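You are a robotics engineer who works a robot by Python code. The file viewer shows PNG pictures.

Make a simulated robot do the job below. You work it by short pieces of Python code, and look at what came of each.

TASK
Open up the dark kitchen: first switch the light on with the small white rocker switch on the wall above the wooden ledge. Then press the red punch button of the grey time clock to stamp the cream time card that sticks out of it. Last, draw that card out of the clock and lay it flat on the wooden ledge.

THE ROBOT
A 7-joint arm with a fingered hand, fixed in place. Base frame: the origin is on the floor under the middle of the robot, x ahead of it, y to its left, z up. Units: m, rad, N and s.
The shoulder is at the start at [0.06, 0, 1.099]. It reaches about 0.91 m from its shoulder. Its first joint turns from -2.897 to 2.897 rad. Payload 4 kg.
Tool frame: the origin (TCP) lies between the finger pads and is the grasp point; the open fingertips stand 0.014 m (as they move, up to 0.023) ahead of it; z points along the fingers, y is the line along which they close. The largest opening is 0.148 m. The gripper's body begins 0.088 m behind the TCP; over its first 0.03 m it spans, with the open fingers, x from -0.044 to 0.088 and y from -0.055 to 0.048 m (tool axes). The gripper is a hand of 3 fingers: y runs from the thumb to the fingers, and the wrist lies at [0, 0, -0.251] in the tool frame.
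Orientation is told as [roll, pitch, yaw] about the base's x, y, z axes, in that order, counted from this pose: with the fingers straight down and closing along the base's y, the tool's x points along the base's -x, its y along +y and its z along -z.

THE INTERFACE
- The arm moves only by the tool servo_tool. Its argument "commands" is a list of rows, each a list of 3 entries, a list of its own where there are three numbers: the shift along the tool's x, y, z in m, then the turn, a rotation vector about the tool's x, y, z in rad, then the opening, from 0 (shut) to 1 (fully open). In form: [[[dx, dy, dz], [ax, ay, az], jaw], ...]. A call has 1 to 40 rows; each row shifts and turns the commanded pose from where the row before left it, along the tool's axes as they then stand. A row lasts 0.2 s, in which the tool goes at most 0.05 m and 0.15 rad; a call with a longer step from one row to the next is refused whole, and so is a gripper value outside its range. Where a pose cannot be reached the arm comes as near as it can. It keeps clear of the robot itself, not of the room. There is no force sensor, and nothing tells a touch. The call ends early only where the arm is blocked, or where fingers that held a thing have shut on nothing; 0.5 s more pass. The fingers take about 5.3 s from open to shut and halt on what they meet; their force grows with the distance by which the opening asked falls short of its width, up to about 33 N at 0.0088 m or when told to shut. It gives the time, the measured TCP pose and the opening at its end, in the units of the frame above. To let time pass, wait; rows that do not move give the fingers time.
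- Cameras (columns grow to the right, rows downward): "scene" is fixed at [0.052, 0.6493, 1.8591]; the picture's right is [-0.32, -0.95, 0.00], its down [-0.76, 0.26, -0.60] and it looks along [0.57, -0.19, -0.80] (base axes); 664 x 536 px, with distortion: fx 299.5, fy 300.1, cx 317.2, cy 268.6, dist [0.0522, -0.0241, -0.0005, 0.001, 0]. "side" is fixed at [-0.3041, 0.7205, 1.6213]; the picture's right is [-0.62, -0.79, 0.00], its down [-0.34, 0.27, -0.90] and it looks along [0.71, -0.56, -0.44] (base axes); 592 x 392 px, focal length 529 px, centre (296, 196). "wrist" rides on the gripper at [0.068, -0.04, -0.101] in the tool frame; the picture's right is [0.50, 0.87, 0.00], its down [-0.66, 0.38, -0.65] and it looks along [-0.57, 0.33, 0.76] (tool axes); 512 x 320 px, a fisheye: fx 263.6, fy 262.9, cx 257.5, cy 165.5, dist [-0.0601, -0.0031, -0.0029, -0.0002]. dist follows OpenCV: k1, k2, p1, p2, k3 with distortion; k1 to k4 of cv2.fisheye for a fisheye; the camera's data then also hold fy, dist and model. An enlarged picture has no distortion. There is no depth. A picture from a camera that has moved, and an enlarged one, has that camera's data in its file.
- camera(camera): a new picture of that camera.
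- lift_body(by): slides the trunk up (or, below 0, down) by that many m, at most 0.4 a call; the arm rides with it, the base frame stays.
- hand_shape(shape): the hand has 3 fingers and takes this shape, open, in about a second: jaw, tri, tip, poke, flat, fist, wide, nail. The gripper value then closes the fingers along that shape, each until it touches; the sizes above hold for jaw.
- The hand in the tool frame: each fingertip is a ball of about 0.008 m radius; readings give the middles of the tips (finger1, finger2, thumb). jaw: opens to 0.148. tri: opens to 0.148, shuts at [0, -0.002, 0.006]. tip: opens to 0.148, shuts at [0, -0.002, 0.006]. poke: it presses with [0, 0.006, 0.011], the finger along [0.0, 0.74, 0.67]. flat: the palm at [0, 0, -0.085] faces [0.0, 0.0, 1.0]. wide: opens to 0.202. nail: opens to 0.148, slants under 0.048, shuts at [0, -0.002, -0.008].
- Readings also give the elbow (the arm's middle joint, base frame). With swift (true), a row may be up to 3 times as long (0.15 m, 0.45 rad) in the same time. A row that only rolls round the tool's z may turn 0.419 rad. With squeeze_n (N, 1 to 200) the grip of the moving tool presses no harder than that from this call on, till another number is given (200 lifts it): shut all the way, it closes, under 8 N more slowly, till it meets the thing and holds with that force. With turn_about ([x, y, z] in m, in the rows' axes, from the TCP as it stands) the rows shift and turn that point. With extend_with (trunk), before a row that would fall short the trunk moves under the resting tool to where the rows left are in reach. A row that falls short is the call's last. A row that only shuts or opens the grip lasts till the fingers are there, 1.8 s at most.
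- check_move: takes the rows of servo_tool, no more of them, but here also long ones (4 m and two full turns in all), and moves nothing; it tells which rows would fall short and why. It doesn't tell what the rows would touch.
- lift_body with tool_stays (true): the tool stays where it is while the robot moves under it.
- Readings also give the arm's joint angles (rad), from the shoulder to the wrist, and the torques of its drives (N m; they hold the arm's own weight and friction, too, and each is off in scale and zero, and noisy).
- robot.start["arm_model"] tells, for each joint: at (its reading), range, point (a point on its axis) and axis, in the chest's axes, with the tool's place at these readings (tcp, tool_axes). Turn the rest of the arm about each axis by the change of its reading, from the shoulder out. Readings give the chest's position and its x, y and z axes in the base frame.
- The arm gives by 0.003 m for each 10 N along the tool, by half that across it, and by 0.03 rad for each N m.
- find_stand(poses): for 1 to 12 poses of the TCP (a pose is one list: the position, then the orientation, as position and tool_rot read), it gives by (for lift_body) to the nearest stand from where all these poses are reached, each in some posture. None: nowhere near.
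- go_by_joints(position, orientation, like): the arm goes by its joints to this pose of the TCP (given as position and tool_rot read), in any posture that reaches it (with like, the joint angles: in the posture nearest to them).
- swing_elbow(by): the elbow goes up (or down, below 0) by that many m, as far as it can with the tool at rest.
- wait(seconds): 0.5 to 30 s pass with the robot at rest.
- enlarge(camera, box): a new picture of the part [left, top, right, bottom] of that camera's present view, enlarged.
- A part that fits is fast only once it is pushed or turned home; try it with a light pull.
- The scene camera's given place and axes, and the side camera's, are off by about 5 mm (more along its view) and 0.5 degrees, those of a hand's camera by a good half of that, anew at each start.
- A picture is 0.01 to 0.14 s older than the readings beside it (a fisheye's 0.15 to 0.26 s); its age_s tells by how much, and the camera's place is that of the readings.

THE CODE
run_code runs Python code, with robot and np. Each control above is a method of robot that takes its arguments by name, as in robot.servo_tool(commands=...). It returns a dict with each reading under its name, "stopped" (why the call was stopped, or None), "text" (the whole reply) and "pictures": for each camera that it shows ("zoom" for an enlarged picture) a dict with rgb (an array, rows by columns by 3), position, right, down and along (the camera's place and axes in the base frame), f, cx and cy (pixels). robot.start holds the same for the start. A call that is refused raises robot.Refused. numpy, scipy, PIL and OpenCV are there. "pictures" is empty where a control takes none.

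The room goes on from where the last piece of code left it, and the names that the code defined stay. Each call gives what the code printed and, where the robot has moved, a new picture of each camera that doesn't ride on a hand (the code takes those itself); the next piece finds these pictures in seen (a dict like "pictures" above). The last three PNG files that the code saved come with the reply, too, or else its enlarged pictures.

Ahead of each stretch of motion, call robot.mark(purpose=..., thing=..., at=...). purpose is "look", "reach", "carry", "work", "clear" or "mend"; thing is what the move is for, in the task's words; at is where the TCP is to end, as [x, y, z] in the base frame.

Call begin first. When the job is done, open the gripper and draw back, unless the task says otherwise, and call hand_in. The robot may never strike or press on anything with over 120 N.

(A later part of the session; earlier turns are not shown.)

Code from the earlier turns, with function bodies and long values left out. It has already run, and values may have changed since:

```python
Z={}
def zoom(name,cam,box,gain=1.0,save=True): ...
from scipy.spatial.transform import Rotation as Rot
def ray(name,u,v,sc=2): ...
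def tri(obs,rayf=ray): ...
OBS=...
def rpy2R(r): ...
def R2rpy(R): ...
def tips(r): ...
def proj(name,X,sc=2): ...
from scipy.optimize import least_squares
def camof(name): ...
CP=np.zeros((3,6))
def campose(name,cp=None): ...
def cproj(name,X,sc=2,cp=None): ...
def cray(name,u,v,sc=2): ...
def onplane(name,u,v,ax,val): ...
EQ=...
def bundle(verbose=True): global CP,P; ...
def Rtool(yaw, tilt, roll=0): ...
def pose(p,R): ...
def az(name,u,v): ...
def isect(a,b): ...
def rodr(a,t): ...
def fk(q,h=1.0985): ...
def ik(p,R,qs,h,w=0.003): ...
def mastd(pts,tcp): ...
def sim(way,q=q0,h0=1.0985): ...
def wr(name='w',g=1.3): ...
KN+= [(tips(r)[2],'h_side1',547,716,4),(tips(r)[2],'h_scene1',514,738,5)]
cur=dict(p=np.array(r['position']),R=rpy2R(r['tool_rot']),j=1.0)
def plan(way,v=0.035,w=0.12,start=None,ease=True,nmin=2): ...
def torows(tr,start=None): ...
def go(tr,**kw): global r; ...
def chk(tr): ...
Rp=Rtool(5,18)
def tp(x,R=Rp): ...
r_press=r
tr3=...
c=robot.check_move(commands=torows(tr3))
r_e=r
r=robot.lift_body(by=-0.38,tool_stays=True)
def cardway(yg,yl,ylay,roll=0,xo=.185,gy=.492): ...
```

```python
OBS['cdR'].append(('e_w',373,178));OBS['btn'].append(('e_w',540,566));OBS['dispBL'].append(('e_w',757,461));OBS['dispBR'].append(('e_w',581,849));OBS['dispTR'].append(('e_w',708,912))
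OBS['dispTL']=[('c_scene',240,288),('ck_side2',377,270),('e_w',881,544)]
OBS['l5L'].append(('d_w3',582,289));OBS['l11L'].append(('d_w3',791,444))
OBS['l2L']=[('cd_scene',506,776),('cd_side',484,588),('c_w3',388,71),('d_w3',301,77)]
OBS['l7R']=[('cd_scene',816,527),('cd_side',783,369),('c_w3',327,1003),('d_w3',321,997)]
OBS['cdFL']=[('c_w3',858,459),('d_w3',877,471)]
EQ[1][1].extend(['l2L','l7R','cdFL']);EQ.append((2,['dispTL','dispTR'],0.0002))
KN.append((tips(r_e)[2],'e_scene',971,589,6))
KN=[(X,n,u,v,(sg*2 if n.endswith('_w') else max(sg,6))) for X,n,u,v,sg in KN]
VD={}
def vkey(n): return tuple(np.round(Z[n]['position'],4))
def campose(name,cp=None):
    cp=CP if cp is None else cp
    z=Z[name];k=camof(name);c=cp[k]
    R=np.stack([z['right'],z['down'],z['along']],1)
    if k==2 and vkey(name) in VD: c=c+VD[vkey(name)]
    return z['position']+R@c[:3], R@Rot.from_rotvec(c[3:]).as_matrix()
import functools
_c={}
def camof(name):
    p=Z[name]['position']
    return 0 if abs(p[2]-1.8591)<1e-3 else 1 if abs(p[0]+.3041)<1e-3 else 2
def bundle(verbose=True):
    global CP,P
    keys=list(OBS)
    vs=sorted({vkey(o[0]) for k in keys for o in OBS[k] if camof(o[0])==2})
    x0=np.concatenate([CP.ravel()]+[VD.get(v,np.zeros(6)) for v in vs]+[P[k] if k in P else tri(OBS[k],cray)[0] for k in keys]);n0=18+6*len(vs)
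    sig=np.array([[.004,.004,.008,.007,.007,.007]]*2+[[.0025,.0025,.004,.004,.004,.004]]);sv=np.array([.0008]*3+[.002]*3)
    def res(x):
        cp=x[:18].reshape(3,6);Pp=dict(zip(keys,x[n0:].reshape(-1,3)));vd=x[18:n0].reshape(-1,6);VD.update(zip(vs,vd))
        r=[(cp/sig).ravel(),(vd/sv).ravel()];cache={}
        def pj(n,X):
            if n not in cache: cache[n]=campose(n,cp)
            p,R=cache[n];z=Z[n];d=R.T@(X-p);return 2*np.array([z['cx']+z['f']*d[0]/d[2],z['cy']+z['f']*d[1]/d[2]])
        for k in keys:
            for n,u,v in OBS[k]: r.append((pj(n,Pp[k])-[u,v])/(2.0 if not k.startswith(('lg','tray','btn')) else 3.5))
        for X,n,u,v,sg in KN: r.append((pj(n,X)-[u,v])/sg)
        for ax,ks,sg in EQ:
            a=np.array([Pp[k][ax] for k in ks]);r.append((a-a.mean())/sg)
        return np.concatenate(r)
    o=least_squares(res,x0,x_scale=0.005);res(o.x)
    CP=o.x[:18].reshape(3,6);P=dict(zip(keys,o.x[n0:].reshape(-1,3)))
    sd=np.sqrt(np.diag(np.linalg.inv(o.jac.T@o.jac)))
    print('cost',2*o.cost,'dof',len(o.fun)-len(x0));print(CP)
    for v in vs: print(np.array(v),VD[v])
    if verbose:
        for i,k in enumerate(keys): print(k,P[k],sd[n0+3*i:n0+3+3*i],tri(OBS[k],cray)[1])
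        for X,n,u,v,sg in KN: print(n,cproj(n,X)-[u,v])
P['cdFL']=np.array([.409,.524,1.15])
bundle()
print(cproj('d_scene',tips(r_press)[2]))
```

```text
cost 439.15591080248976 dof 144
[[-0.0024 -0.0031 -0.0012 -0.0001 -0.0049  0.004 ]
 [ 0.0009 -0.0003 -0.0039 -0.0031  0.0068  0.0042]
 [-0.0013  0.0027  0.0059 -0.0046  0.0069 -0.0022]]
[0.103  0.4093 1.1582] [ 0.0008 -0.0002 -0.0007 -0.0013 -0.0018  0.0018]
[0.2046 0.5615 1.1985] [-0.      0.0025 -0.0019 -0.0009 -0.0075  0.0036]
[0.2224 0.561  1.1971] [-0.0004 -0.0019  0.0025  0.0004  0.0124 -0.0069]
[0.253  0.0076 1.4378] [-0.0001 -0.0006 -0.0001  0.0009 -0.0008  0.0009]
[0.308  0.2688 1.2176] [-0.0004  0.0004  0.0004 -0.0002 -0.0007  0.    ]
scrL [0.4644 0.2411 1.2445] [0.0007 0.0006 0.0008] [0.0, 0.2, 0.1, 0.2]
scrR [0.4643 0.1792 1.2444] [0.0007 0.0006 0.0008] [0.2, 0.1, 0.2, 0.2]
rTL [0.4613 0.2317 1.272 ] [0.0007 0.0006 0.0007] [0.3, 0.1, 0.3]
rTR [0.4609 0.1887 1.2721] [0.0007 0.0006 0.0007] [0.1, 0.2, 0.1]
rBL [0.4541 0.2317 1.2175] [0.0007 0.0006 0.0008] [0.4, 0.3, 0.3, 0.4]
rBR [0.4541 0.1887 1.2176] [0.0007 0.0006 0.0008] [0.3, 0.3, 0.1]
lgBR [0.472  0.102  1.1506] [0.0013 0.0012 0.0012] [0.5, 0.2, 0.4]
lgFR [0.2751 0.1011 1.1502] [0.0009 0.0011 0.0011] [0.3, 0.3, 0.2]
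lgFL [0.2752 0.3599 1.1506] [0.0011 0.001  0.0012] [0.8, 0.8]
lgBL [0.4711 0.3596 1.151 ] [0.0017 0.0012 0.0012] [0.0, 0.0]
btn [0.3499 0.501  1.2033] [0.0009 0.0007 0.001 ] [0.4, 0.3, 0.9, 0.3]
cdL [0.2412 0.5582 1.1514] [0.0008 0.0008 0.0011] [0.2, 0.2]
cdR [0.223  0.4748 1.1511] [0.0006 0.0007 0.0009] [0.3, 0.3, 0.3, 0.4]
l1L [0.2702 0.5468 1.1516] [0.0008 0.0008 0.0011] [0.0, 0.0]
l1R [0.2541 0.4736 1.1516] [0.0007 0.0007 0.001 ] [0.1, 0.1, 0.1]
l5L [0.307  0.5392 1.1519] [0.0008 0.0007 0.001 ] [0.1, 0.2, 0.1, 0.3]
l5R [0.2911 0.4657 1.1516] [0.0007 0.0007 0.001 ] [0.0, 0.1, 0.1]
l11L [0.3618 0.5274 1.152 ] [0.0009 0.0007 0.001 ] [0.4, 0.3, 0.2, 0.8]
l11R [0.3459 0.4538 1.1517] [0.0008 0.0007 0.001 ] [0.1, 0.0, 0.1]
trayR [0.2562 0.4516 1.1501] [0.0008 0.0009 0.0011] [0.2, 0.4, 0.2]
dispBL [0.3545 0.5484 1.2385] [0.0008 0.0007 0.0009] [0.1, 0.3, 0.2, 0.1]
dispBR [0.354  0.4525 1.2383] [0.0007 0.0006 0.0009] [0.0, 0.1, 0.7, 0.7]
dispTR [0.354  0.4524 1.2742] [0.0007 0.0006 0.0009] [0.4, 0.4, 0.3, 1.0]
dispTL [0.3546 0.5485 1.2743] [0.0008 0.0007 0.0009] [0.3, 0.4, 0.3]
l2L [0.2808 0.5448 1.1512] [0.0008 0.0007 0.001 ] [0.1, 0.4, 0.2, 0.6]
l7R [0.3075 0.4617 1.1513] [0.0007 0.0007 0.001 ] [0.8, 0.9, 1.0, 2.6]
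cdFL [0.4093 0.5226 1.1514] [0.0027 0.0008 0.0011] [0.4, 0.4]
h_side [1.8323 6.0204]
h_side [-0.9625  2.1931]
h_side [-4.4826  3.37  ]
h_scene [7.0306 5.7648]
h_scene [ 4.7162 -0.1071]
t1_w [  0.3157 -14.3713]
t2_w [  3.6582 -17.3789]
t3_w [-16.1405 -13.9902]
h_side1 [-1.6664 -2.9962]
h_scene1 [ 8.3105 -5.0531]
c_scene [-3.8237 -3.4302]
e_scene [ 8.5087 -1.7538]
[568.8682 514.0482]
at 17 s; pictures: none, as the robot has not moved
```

```python
OBS['l7R']=OBS['l7R'][:3]
OBS['l6R']=[('cd_scene',824,567),('cd_side',794,391),('d_w3',321,997)];EQ[1][1].append('l6R')
bundle()
print(cproj('d_scene',tips(r_press)[2]))
print('slot roof',onplane('e_w',400,500,0,P['dispBL'][0]+0.003),'tray under',onplane('e_w',176,470,0,P['trayR'][0]))
```

```text
cost 74.88760104944413 dof 146
[[-0.0026 -0.0023 -0.0019  0.0013 -0.0051  0.0034]
 [-0.      0.002  -0.0038 -0.0007  0.0077  0.0038]
 [-0.001   0.0029  0.0052 -0.0047  0.     -0.0003]]
[0.103  0.4093 1.1582] [ 0.0006 -0.0003 -0.0006 -0.0002 -0.0004  0.0009]
[0.2046 0.5615 1.1985] [-0.001   0.0013 -0.0009 -0.002  -0.0005 -0.0008]
[0.2224 0.561  1.1971] [ 0.0003 -0.0002  0.0008 -0.0002  0.0007  0.0001]
[0.253  0.0076 1.4378] [ 0.0003 -0.0008  0.      0.0012  0.0005  0.0002]
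[0.308  0.2688 1.2176] [-0.0003  0.0002  0.0009 -0.     -0.0004 -0.0005]
scrL [0.4653 0.2406 1.2441] [0.0007 0.0006 0.0008] [0.0, 0.2, 0.1, 0.3]
scrR [0.4653 0.1786 1.244 ] [0.0007 0.0006 0.0008] [0.2, 0.2, 0.1, 0.2]
rTL [0.4622 0.2312 1.2717] [0.0007 0.0006 0.0007] [0.3, 0.1, 0.2]
rTR [0.4618 0.1882 1.2718] [0.0007 0.0006 0.0007] [0.1, 0.2, 0.1]
rBL [0.4551 0.2312 1.217 ] [0.0007 0.0006 0.0008] [0.3, 0.3, 0.2, 0.4]
rBR [0.4551 0.1881 1.2172] [0.0007 0.0006 0.0008] [0.2, 0.2, 0.0]
lgBR [0.4731 0.1011 1.15  ] [0.0014 0.0012 0.0012] [0.6, 0.2, 0.6]
lgFR [0.2754 0.1007 1.1498] [0.0009 0.0011 0.0011] [0.1, 0.3, 0.3]
lgFL [0.2756 0.3598 1.15  ] [0.0011 0.001  0.0012] [0.7, 0.7]
lgBL [0.4725 0.3589 1.1503] [0.0017 0.0012 0.0012] [0.1, 0.1]
btn [0.3506 0.5009 1.2022] [0.0009 0.0007 0.001 ] [0.4, 0.3, 0.9, 0.2]
cdL [0.2416 0.5583 1.1506] [0.0008 0.0008 0.0011] [0.2, 0.2]
cdR [0.2233 0.4751 1.1504] [0.0006 0.0007 0.0009] [0.1, 0.2, 0.2, 0.2]
l1L [0.2706 0.5468 1.1507] [0.0008 0.0008 0.0011] [0.0, 0.0]
l1R [0.2546 0.4735 1.1506] [0.0007 0.0007 0.001 ] [0.1, 0.1, 0.1]
l5L [0.3074 0.539  1.1508] [0.0008 0.0007 0.001 ] [0.0, 0.1, 0.0, 0.0]
l5R [0.2917 0.4655 1.1506] [0.0007 0.0007 0.001 ] [0.0, 0.0, 0.1]
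l11L [0.3624 0.527  1.1509] [0.0009 0.0007 0.001 ] [0.1, 0.2, 0.1, 0.1]
l11R [0.3466 0.4536 1.1508] [0.0008 0.0007 0.001 ] [0.1, 0.1, 0.1]
trayR [0.2567 0.4514 1.1491] [0.0008 0.0009 0.0011] [0.2, 0.4, 0.2]
dispBL [0.3553 0.5485 1.2374] [0.0008 0.0007 0.0009] [0.1, 0.3, 0.1, 0.1]
dispBR [0.3548 0.4524 1.2373] [0.0007 0.0006 0.0009] [0.1, 0.2, 0.6, 0.7]
dispTR [0.3547 0.4523 1.2733] [0.0007 0.0006 0.0009] [0.3, 0.4, 0.3, 0.9]
dispTL [0.3552 0.5486 1.2734] [0.0008 0.0007 0.0009] [0.3, 0.4, 0.1]
l2L [0.2798 0.545  1.1507] [0.0008 0.0007 0.001 ] [0.0, 0.1, 0.0, 0.0]
l7R [0.3099 0.4614 1.1508] [0.0007 0.0007 0.001 ] [0.1, 0.1, 0.1]
cdFL [0.4077 0.5223 1.1507] [0.0026 0.0008 0.0011] [0.1, 0.1]
l6R [0.3005 0.4633 1.1508] [0.0007 0.0007 0.001 ] [0.2, 0.1, 0.2]
h_side [2.2781 6.4609]
h_side [-0.2951  1.7131]
h_side [-4.3844  4.2871]
h_scene [6.8921 8.109 ]
h_scene [4.2313 1.6446]
t1_w [ -6.2233 -12.805 ]
t2_w [  8.975  -18.5185]
t3_w [-8.9877 -3.7179]
h_side1 [-1.2505 -2.6987]
h_scene1 [ 7.8839 -2.8408]
c_scene [-2.3379 -2.5073]
e_scene [ 8.982  -1.1812]
[570.4243 515.0827]
slot roof [0.3583 0.5    1.1708] tray under [0.2567 0.4516 1.1417]
at 17 s; pictures: none, as the robot has not moved
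```

```python
cur.update(p=np.array([0.2272,0.4196,1.1924]),R=Rtool(38.1,3.05))
def dirv(y): return np.array([np.cos(np.radians(y)),np.sin(np.radians(y)),0])
def paths(yg,ylay,xo=.18):
    g=np.array([.2445,.504,1.1533])-0.006*dirv(yg)
    a=plan([(np.array([.203,.47,1.168]),Rtool(12,1),.6),(g-0.036*dirv(yg),Rtool(yg,0),.3),(g-0.012*dirv(yg),Rtool(yg,0),.18)],v=.03,w=.12)
    st=dict(p=g,R=Rtool(yg,0),j=0.)
    b=plan([(np.array([.205,.51,1.157]),Rtool(yg+4,0),0),(np.array([xo,.50,1.161]),Rtool(yg+12.3,0),0),(np.array([xo+.004,.42,1.168]),Rtool(yg+12.3,0),0),(np.array([.205,.335,1.168]),Rtool(yg+12.3,0),0),(np.array([.252,ylay,1.163]),Rtool(yg+12.3,0),0)],v=.03,start=st)
    return a,[(g,Rtool(yg,0),0.)],b
for yg,yl in [(-12.3,.28),(-8,.28),(-4,.28),(-16,.28)]:
    a,g,b=paths(yg,yl);print(yg,len(a),len(b),robot.check_move(commands=torows(a+g+b))['text'].split('fingertips')[0])
```

```text
-12.3 21 13 every row is in reach

-8 21 13 every row is in reach

-4 21 13 every row is in reach

-16 21 13 every row is in reach
at 17 s; pictures: scene, side
```

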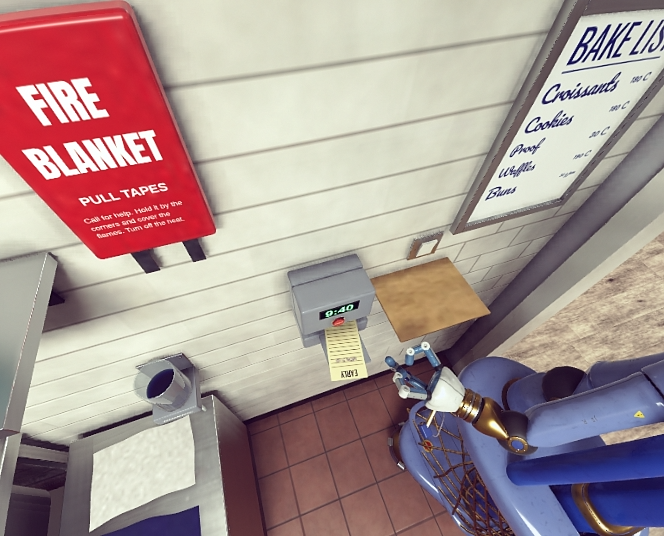

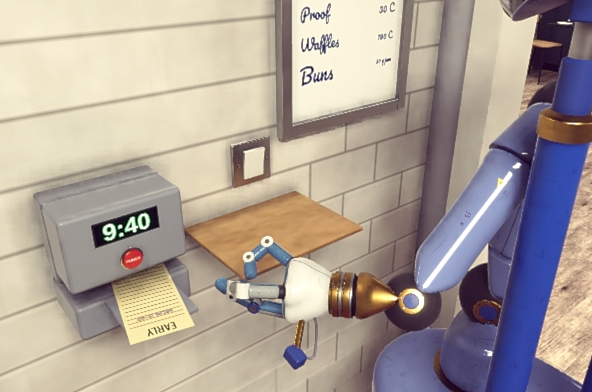

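```python
YG=-12.3
a,g,b=paths(YG,.28);G=g[0][0]
robot.mark(purpose='reach',thing='cream time card',at=G.tolist())
r=robot.hand_shape(shape='jaw');print(r['position'],r['width'])
go(a)
zoom('f_scene','scene',[310,340,400,415],1.0)
zoom('f_side','side',[105,290,235,380],1.0)
for n in ('f_scene','f_side'): print(n,[cproj(n,t) for t in tips(r)])
zoom('f_w','wrist',[160,40,360,240],1.2)
```

```text
[0.2264, 0.4192, 1.1924] 0.1455
time_s: 23.1
position: [0.2257, 0.5083, 1.1546]
tool_rot: [1.57, 0.0, -1.784]
width: 0.0267
shape: jaw
fingertips: [[0.0189, 0.0115, 0.006], [-0.0191, 0.011, 0.0063], [-0.0004, -0.0201, 0.0056]]
joint angles: [-1.658, 0.803, 0.087, 1.292, -1.438, 1.915, 2.128]
joint torques: [0.49, -18.73, 0.05, -5.24, -0.91, 0.63, -0.03]
elbow: [0.0346, 0.2648, 1.2859]
joints allow a turn about the tool's z of: [0.873, -5.061]
trunk travel left (down, up): [-0.511, 0.079]
chest position: [0.0003, -0.0001, 1.076]
chest axes: [[1.0, 0.0, 0.0001], [0.0, 1.0, -0.0003], [-0.0001, 0.0003, 1.0]]
stopped None pos err [-0.0012  0.0005  0.0013] rot err [0.0002 0.0008 0.0015]
[[0.2356 0.5255 1.1661]
 [0.2278 0.4883 1.1656]
 [0.2311 0.5067 1.1345]]
f_scene [array([536.1931, 531.3317]), array([773.1578, 502.7052]), array([639.6501, 580.4425])]
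f_side [array([458.5861, 320.6631]), array([706.6847, 249.5127]), array([608.1056, 447.5396])]
at 23 s; pictures: scene, side, f_scene.png, f_side.png, f_w.png
```

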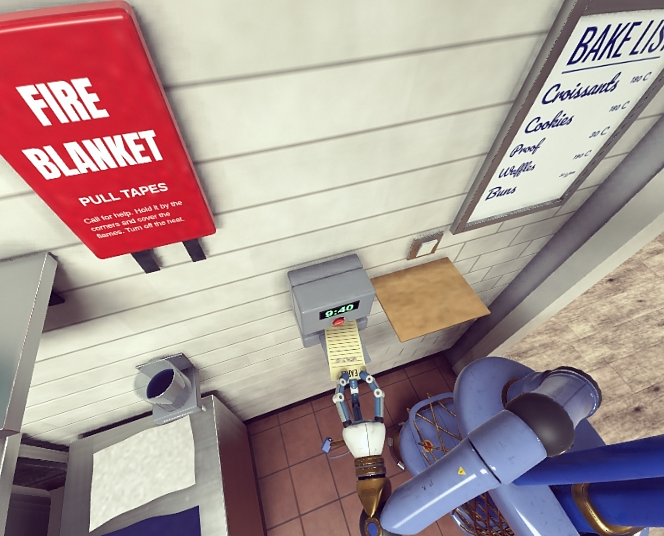

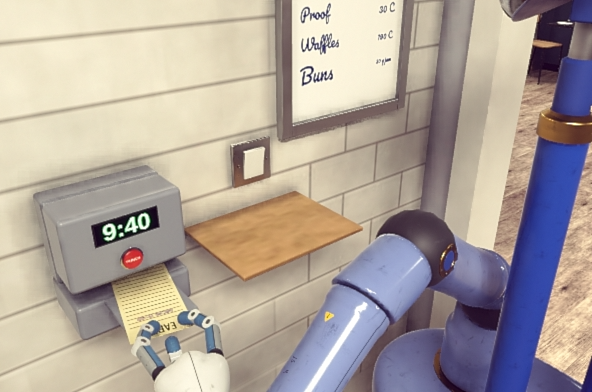

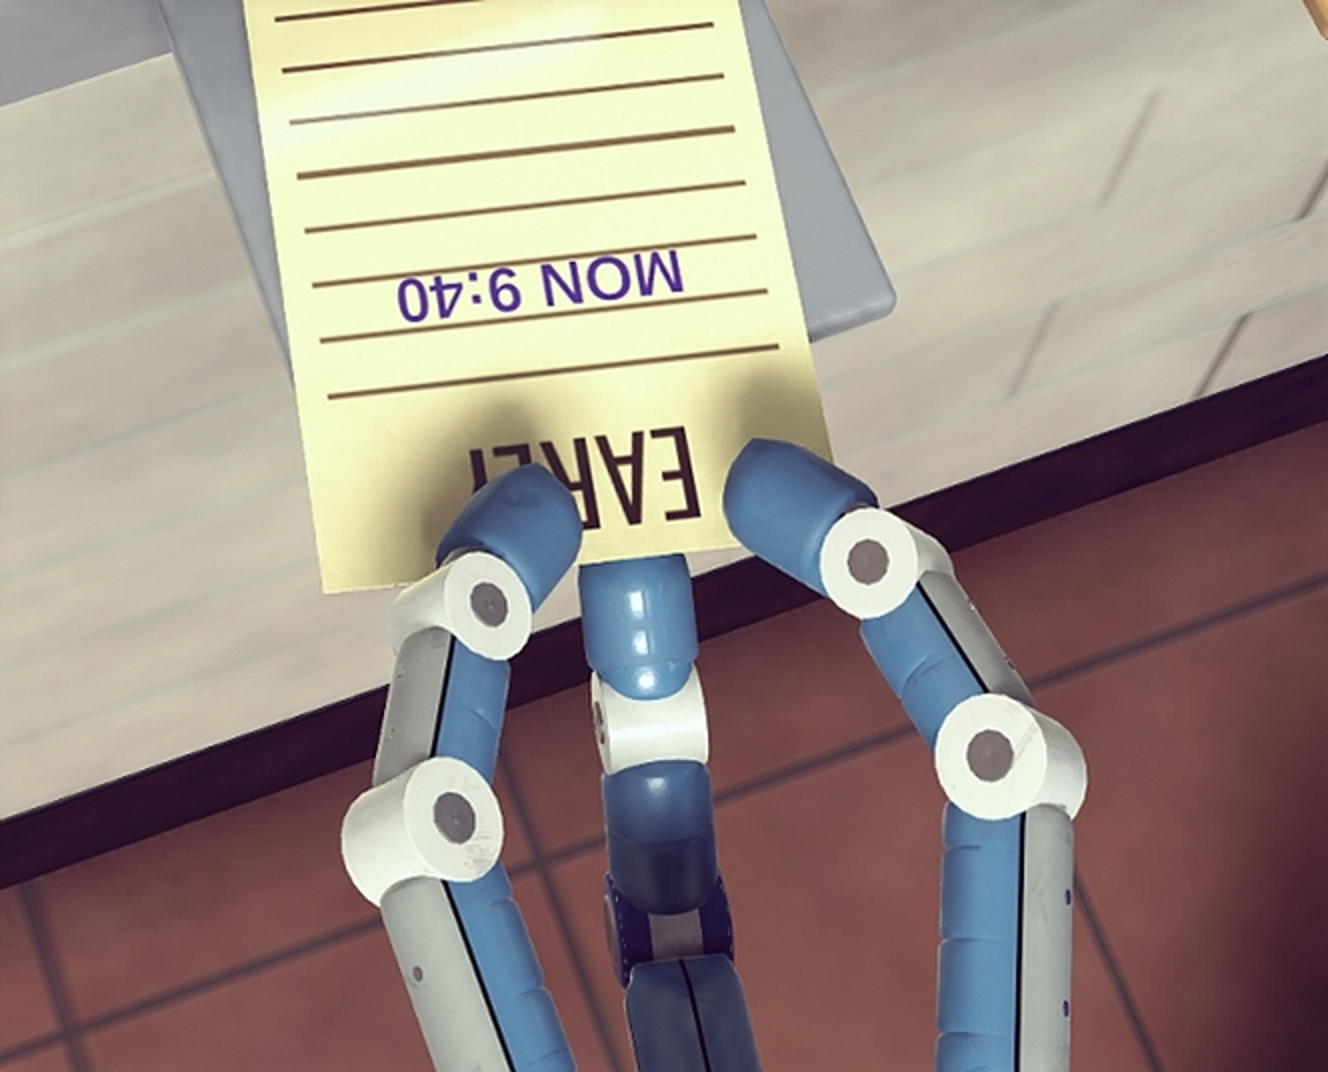

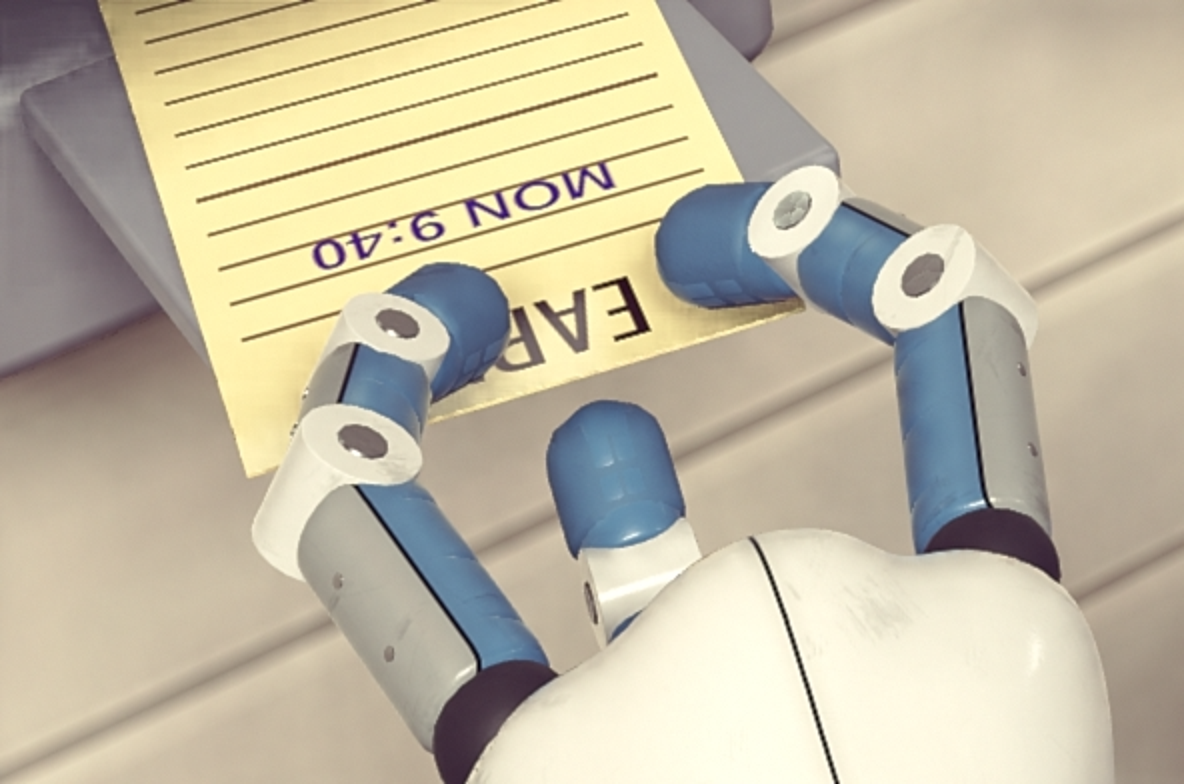

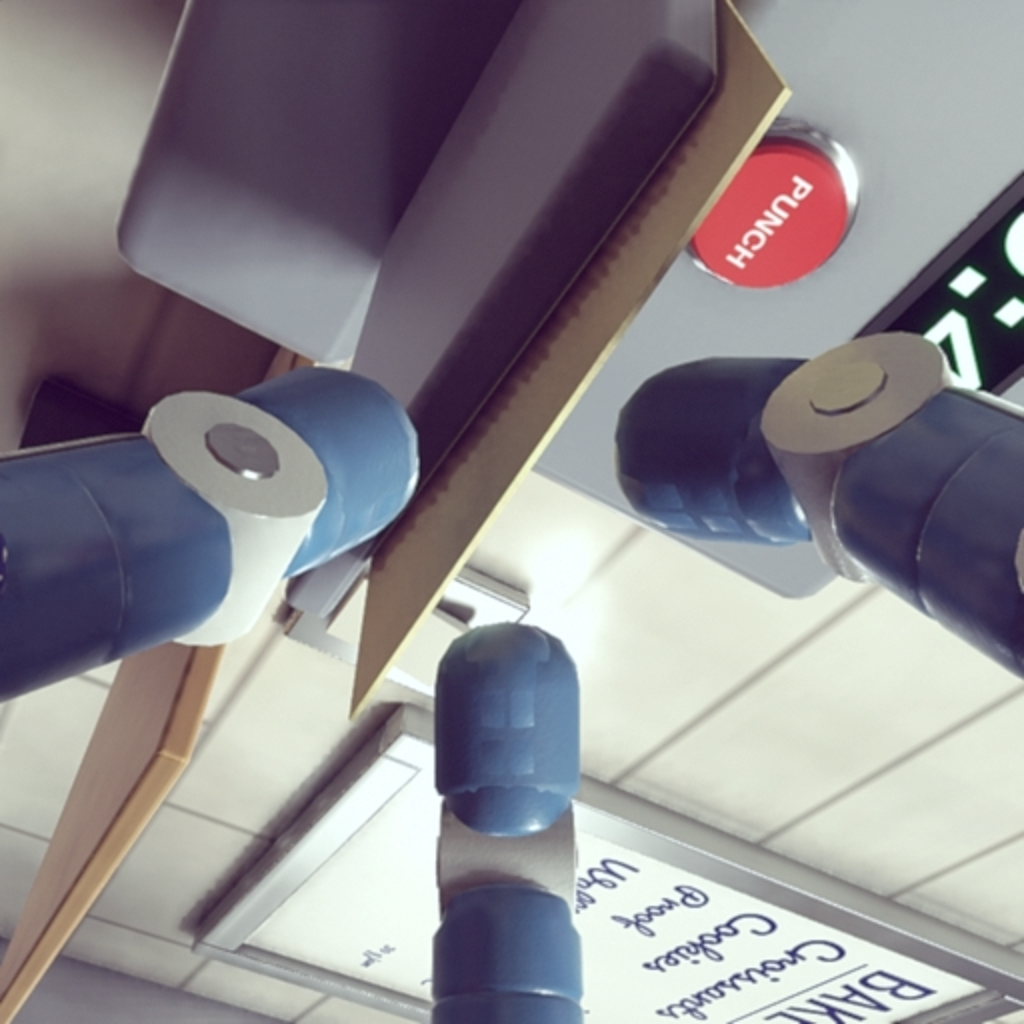

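```python
r_f=r
OBS['cdL'].append(('f_w',791,93));OBS['cdR'].append(('f_w',353,718));OBS['btn'].append(('f_w',768,218));OBS['lgFL'].append(('f_w',188,761))
tf=tips(r)
KN+=[(tf[0],'f_scene',532,514,7),(tf[1],'f_scene',772,488,7),(tf[0],'f_side',458,313,7),(tf[1],'f_side',705,242,7),(tf[2],'f_side',604,452,7)]
bundle(False)
for k in ('cdL','cdR','trayR','lgFL','lgFR'): print(k,P[k],tri(OBS[k],cray)[1])
def toolpose(name,rr):
    # tool pose in the fitted scene frame, from a wrist view
    z=Z[name];Rn=np.stack([z['right'],z['down'],z['along']],1)
    p0=z['position']+Rn@CP[2,:3];Rc0=Rn@Rot.from_rotvec(CP[2,3:]).as_matrix()
    p1,Rc1=campose(name);D=Rc1@np.linalg.inv(Rc0)
    return p1+D@(np.array(rr['position'])-p0),D@rpy2R(rr['tool_rot'])
pt,Rt=toolpose('f_w',r);print('tool',pt,R2rpy(Rt),'cur',cur['p'],'read',r['position'])
print('tray edge',[onplane('f_w',u,v,2,P['cdL'][2]-0.002) for u,v in [(715,88),(600,252),(470,425)]])
print('tips tri',tri([('f_scene',532,514),('f_side',458,313)],cray),tri([('f_scene',772,488),('f_side',705,242)],cray))
```

```text
cost 85.97632457986901 dof 164
[[-0.0023 -0.0021 -0.0031  0.0005 -0.006   0.0018]
 [ 0.0009  0.0017 -0.0048 -0.0013  0.0068  0.0026]
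 [-0.0011  0.0028  0.0043 -0.0037  0.0006 -0.0008]]
[0.103  0.4093 1.1582] [ 0.0009 -0.0002 -0.0006 -0.0002 -0.0002  0.0011]
[0.14   0.5965 1.1145] [-0.0002 -0.0008  0.0001  0.0004  0.0003 -0.    ]
[0.2046 0.5615 1.1985] [-0.001   0.0017 -0.0011 -0.0019 -0.0007 -0.0009]
[0.2224 0.561  1.1971] [ 0.0003  0.0001  0.0006 -0.0004  0.0008  0.0001]
[0.253  0.0076 1.4378] [ 0.0004 -0.0008  0.0002  0.0012  0.0006  0.    ]
[0.308  0.2688 1.2176] [-0.0005  0.0003  0.001  -0.     -0.0005 -0.0005]
cdL [0.2402 0.5586 1.1508] [0.2, 0.2, 0.1]
cdR [0.2223 0.4753 1.1504] [0.1, 0.2, 0.2, 0.2, 0.1]
trayR [0.2557 0.4517 1.1492] [0.2, 0.4, 0.2]
lgFL [0.2751 0.3597 1.1495] [0.7, 0.7, 0.2]
lgFR [0.275  0.1005 1.1495] [0.0, 0.5, 0.4]
tool [0.2264 0.5085 1.1542] [ 1.5699 -0.0002 -1.7835] cur [0.2269 0.5078 1.1533] read [0.2257, 0.5083, 1.1546]
tray edge [array([0.2522, 0.5512, 1.1488]), array([0.2506, 0.5316, 1.1488]), array([0.2514, 0.5021, 1.1488])]
tips tri (array([0.2373, 0.5249, 1.1652]), [0.3, 0.3]) (array([0.229 , 0.4877, 1.1653]), [0.0, 0.0])
at 23 s; pictures: none, as the robot has not moved
```

```python
print(onplane('f_scene',830,338,2,1.1425),onplane('f_scene',830,327,2,1.149))
cur['p']=pt.copy()
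Rg=Rtool(YG,0)
G=pt+0.0118*dirv(YG);G[2]=1.1532
tr=[(G-0.006*dirv(YG)+[0,0,.0005],Rg,.165),(G-0.002*dirv(YG),Rg,.14),(G,Rg,.115),(G,Rg,0.),(G,Rg,0.)]
robot.mark(purpose='reach',thing='cream time card',at=G.tolist())
go(tr,squeeze_n=18)
zoom('g_scene','scene',[310,340,400,415],1.0)
zoom('g_side','side',[85,255,235,370],1.0)
zoom('g_w','wrist',[160,40,360,240],1.2)
```

```text
[0.2545 0.4631 1.1425] [0.2543 0.4641 1.149 ]
time_s: 25.7
position: [0.2386, 0.5058, 1.1518]
tool_rot: [1.57, 0.0, -1.782]
width: 0.0008
shape: jaw
fingertips: [[0.0043, 0.0034, 0.0049], [-0.0061, 0.0036, 0.0055], [0.0001, -0.0072, 0.0051]]
joint angles: [-1.707, 0.794, -0.024, 1.312, -1.382, 1.847, 2.129]
joint torques: [0.15, -18.46, -0.76, -5.43, -0.92, 0.66, -0.05]
elbow: [0.0242, 0.2625, 1.2855]
joints allow a turn about the tool's z of: [0.873, -5.061]
trunk travel left (down, up): [-0.511, 0.079]
chest position: [0.0003, -0.0001, 1.0763]
chest axes: [[1.0, 0.0, 0.0001], [0.0, 1.0, -0.0002], [-0.0001, 0.0002, 1.0]]
stopped None pos err [ 0.0007 -0.0002 -0.0014] rot err [0.0002 0.0008 0.0035]
[[0.2443 0.509  1.1552]
 [0.2427 0.4987 1.1554]
 [0.2436 0.5048 1.1446]]
at 26 s; pictures: scene, side, g_scene.png, g_side.png, g_w.png
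```

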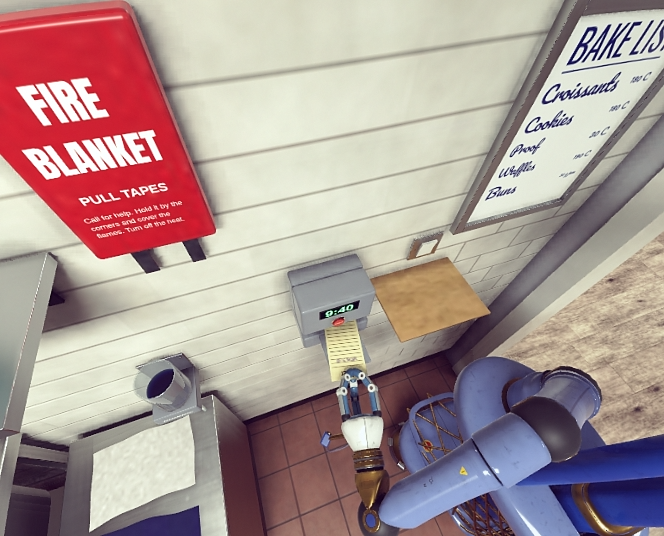

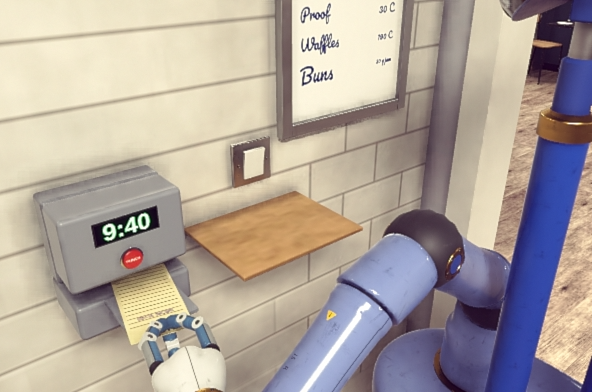

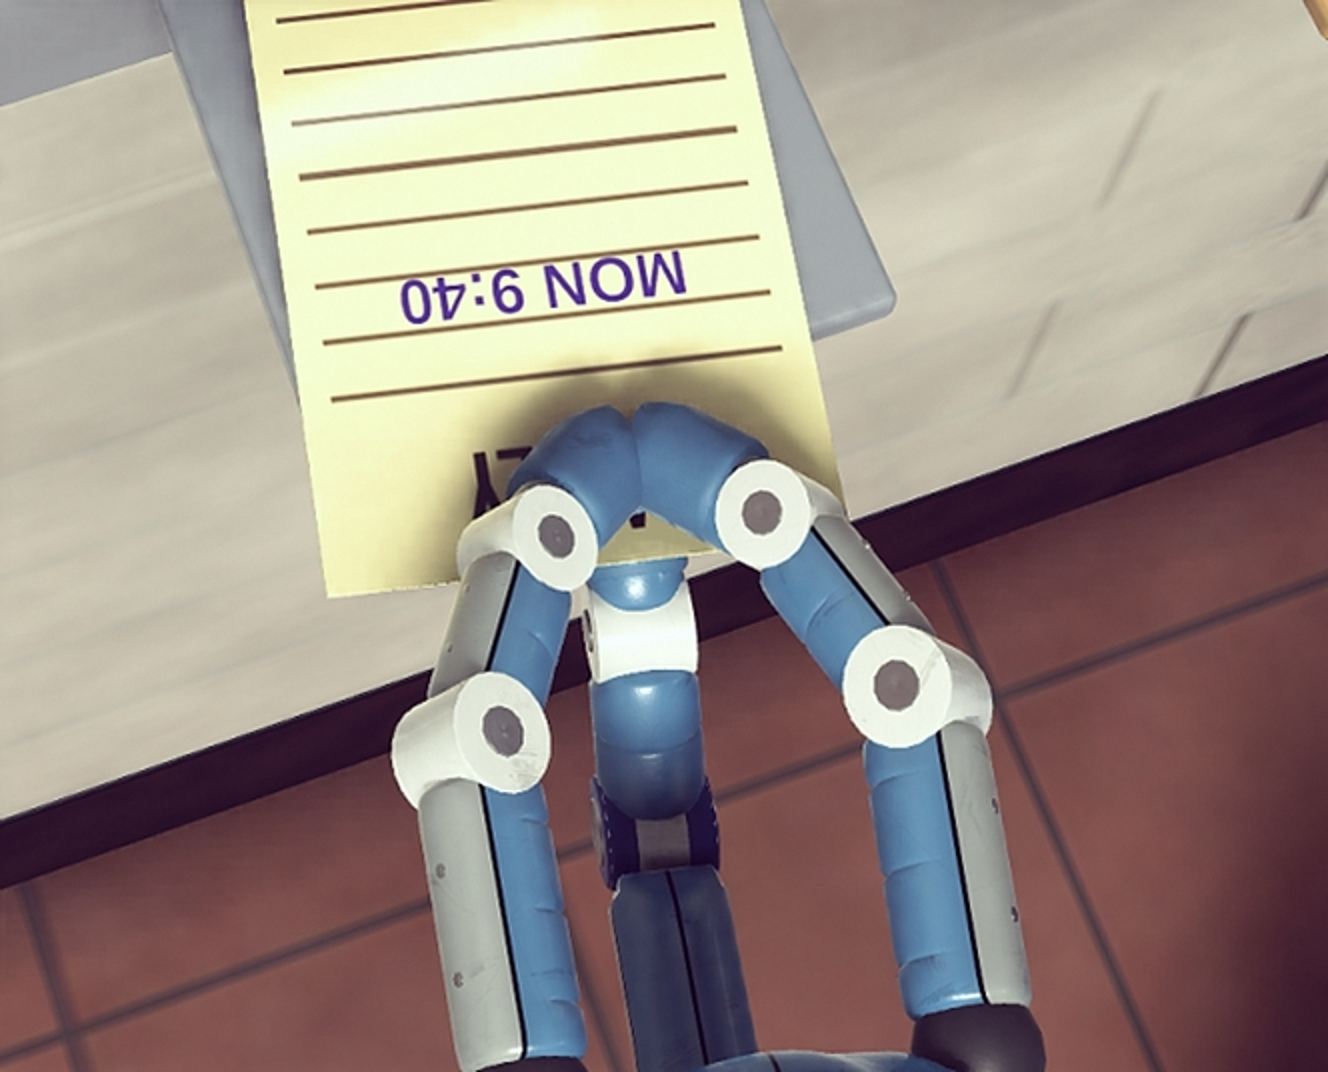

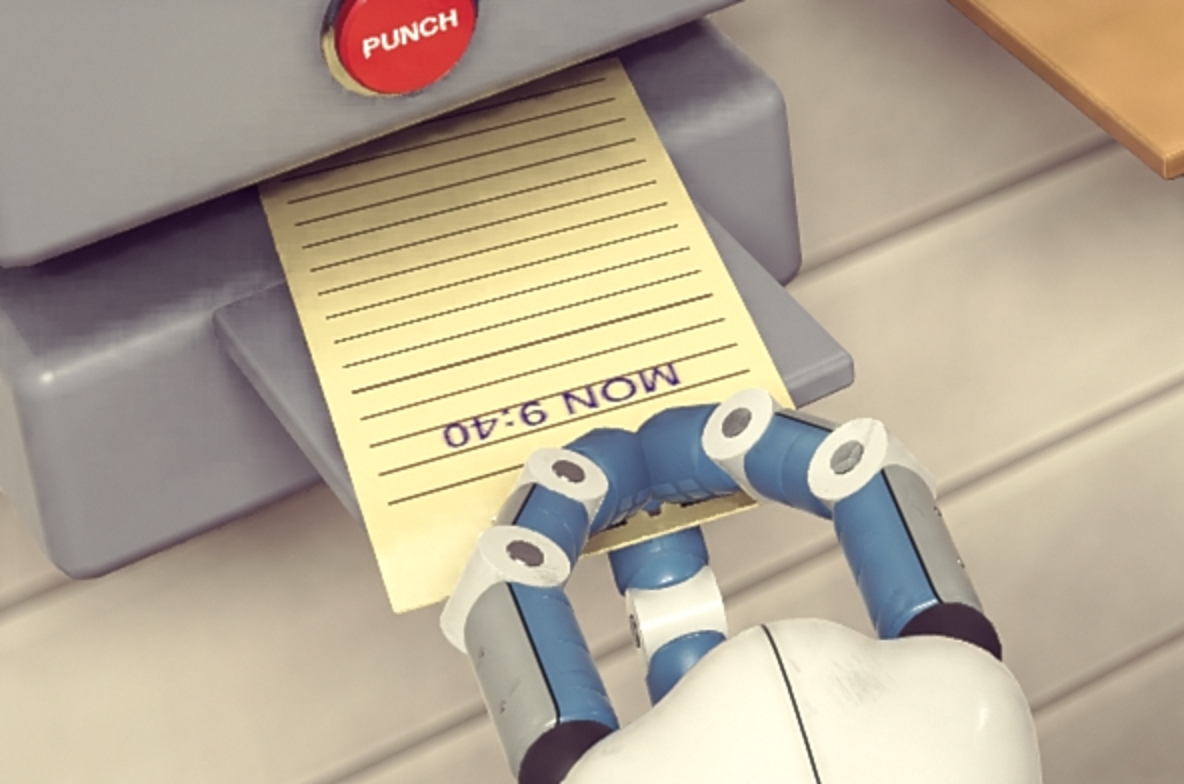

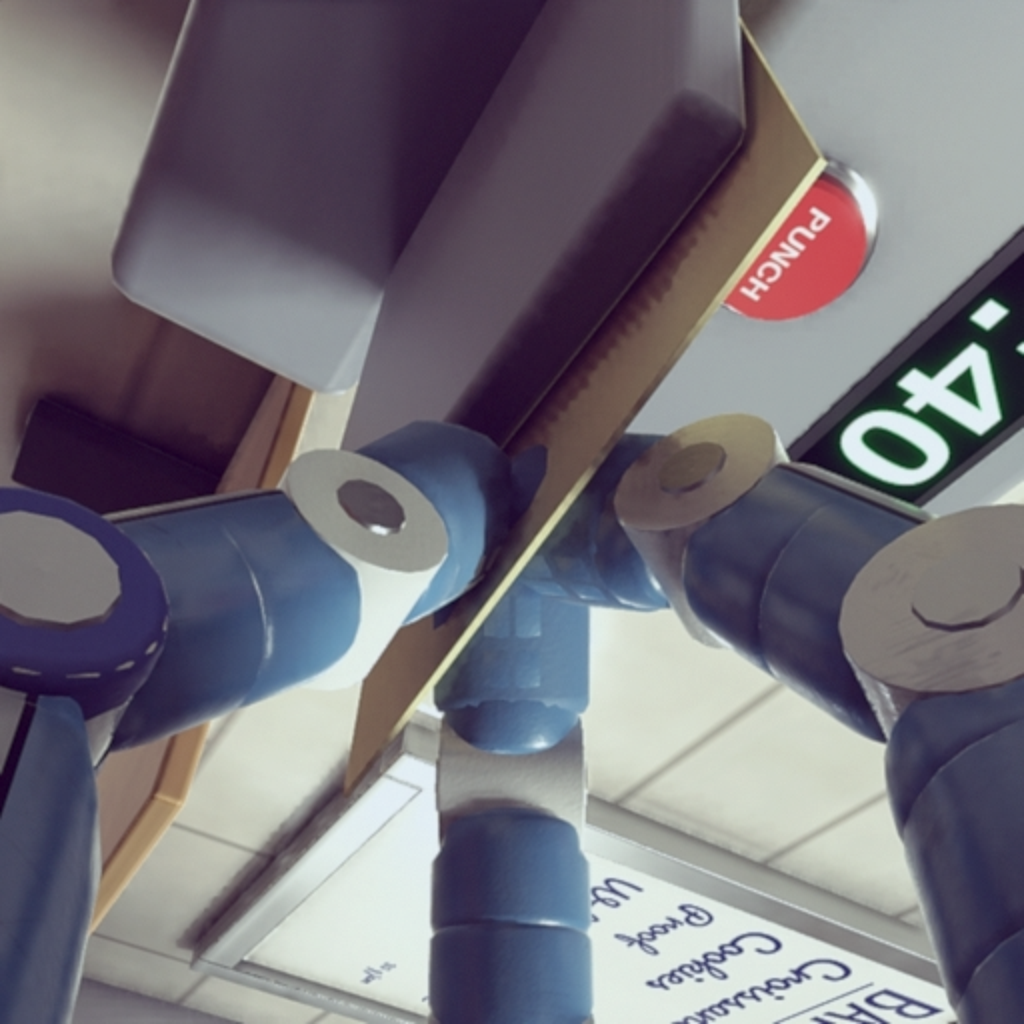

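```python
r_g=r
d1=plan([(G-0.02*dirv(YG)+[0,0,.003],Rg,0),(G-0.047*dirv(YG)+[0,0,.009],Rtool(-8,0),0)],v=.009)
st=dict(p=d1[-1][0],R=d1[-1][1],j=0.)
b=plan([(np.array([.18,.50,1.166]),Rtool(0,0),0),(np.array([.184,.42,1.168]),Rtool(0,0),0),(np.array([.205,.335,1.168]),Rtool(0,0),0),(np.array([.252,.28,1.163]),Rtool(0,0),0)],v=.022,start=st)
c=robot.check_move(commands=torows(d1+b));print(len(d1),len(b),c['text'])
if 'every row is in reach' in c['text']:
    robot.mark(purpose='work',thing='cream time card',at=d1[-1][0].tolist())
    go(d1)
    zoom('h_scene2','scene',[300,305,410,415],1.0)
    zoom('h_side2','side',[85,255,255,385],1.0)
    zoom('h_w','wrist',[160,40,360,240],1.2)
```

```text
8 15 every row is in reach
fingertips at the last pose, as now bent (base frame): [[0.257, 0.284, 1.166], [0.257, 0.273, 1.166], [0.257, 0.279, 1.155]]
time_s: 27.8
position: [0.1926, 0.5148, 1.1621]
tool_rot: [1.571, -0.001, -1.718]
width: 0.0008
shape: jaw
fingertips: [[0.0043, 0.0034, 0.0049], [-0.0061, 0.0036, 0.0055], [0.0001, -0.0072, 0.0051]]
joint angles: [-1.848, 0.784, -0.115, 1.3, -1.33, 1.827, 2.094]
joint torques: [-0.12, -17.83, -1.34, -5.48, -0.95, 0.67, 0.0]
elbow: [-0.0098, 0.2555, 1.2879]
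joints allow a turn about the tool's z of: [0.0, -5.061]
trunk travel left (down, up): [-0.511, 0.079]
chest position: [0.0007, 0.0005, 1.0754]
chest axes: [[1.0, 0.0, 0.0001], [0.0, 1.0, -0.0002], [-0.0001, 0.0002, 1.0]]
stopped None pos err [ 0.0006 -0.0012 -0.0001] rot err [-0.001  -0.0001 -0.0076]
[[0.1981 0.5183 1.1655]
 [0.1971 0.508  1.1657]
 [0.1977 0.5141 1.1549]]
at 28 s; pictures: scene, side, h_scene2.png, h_side2.png, h_w.png
```

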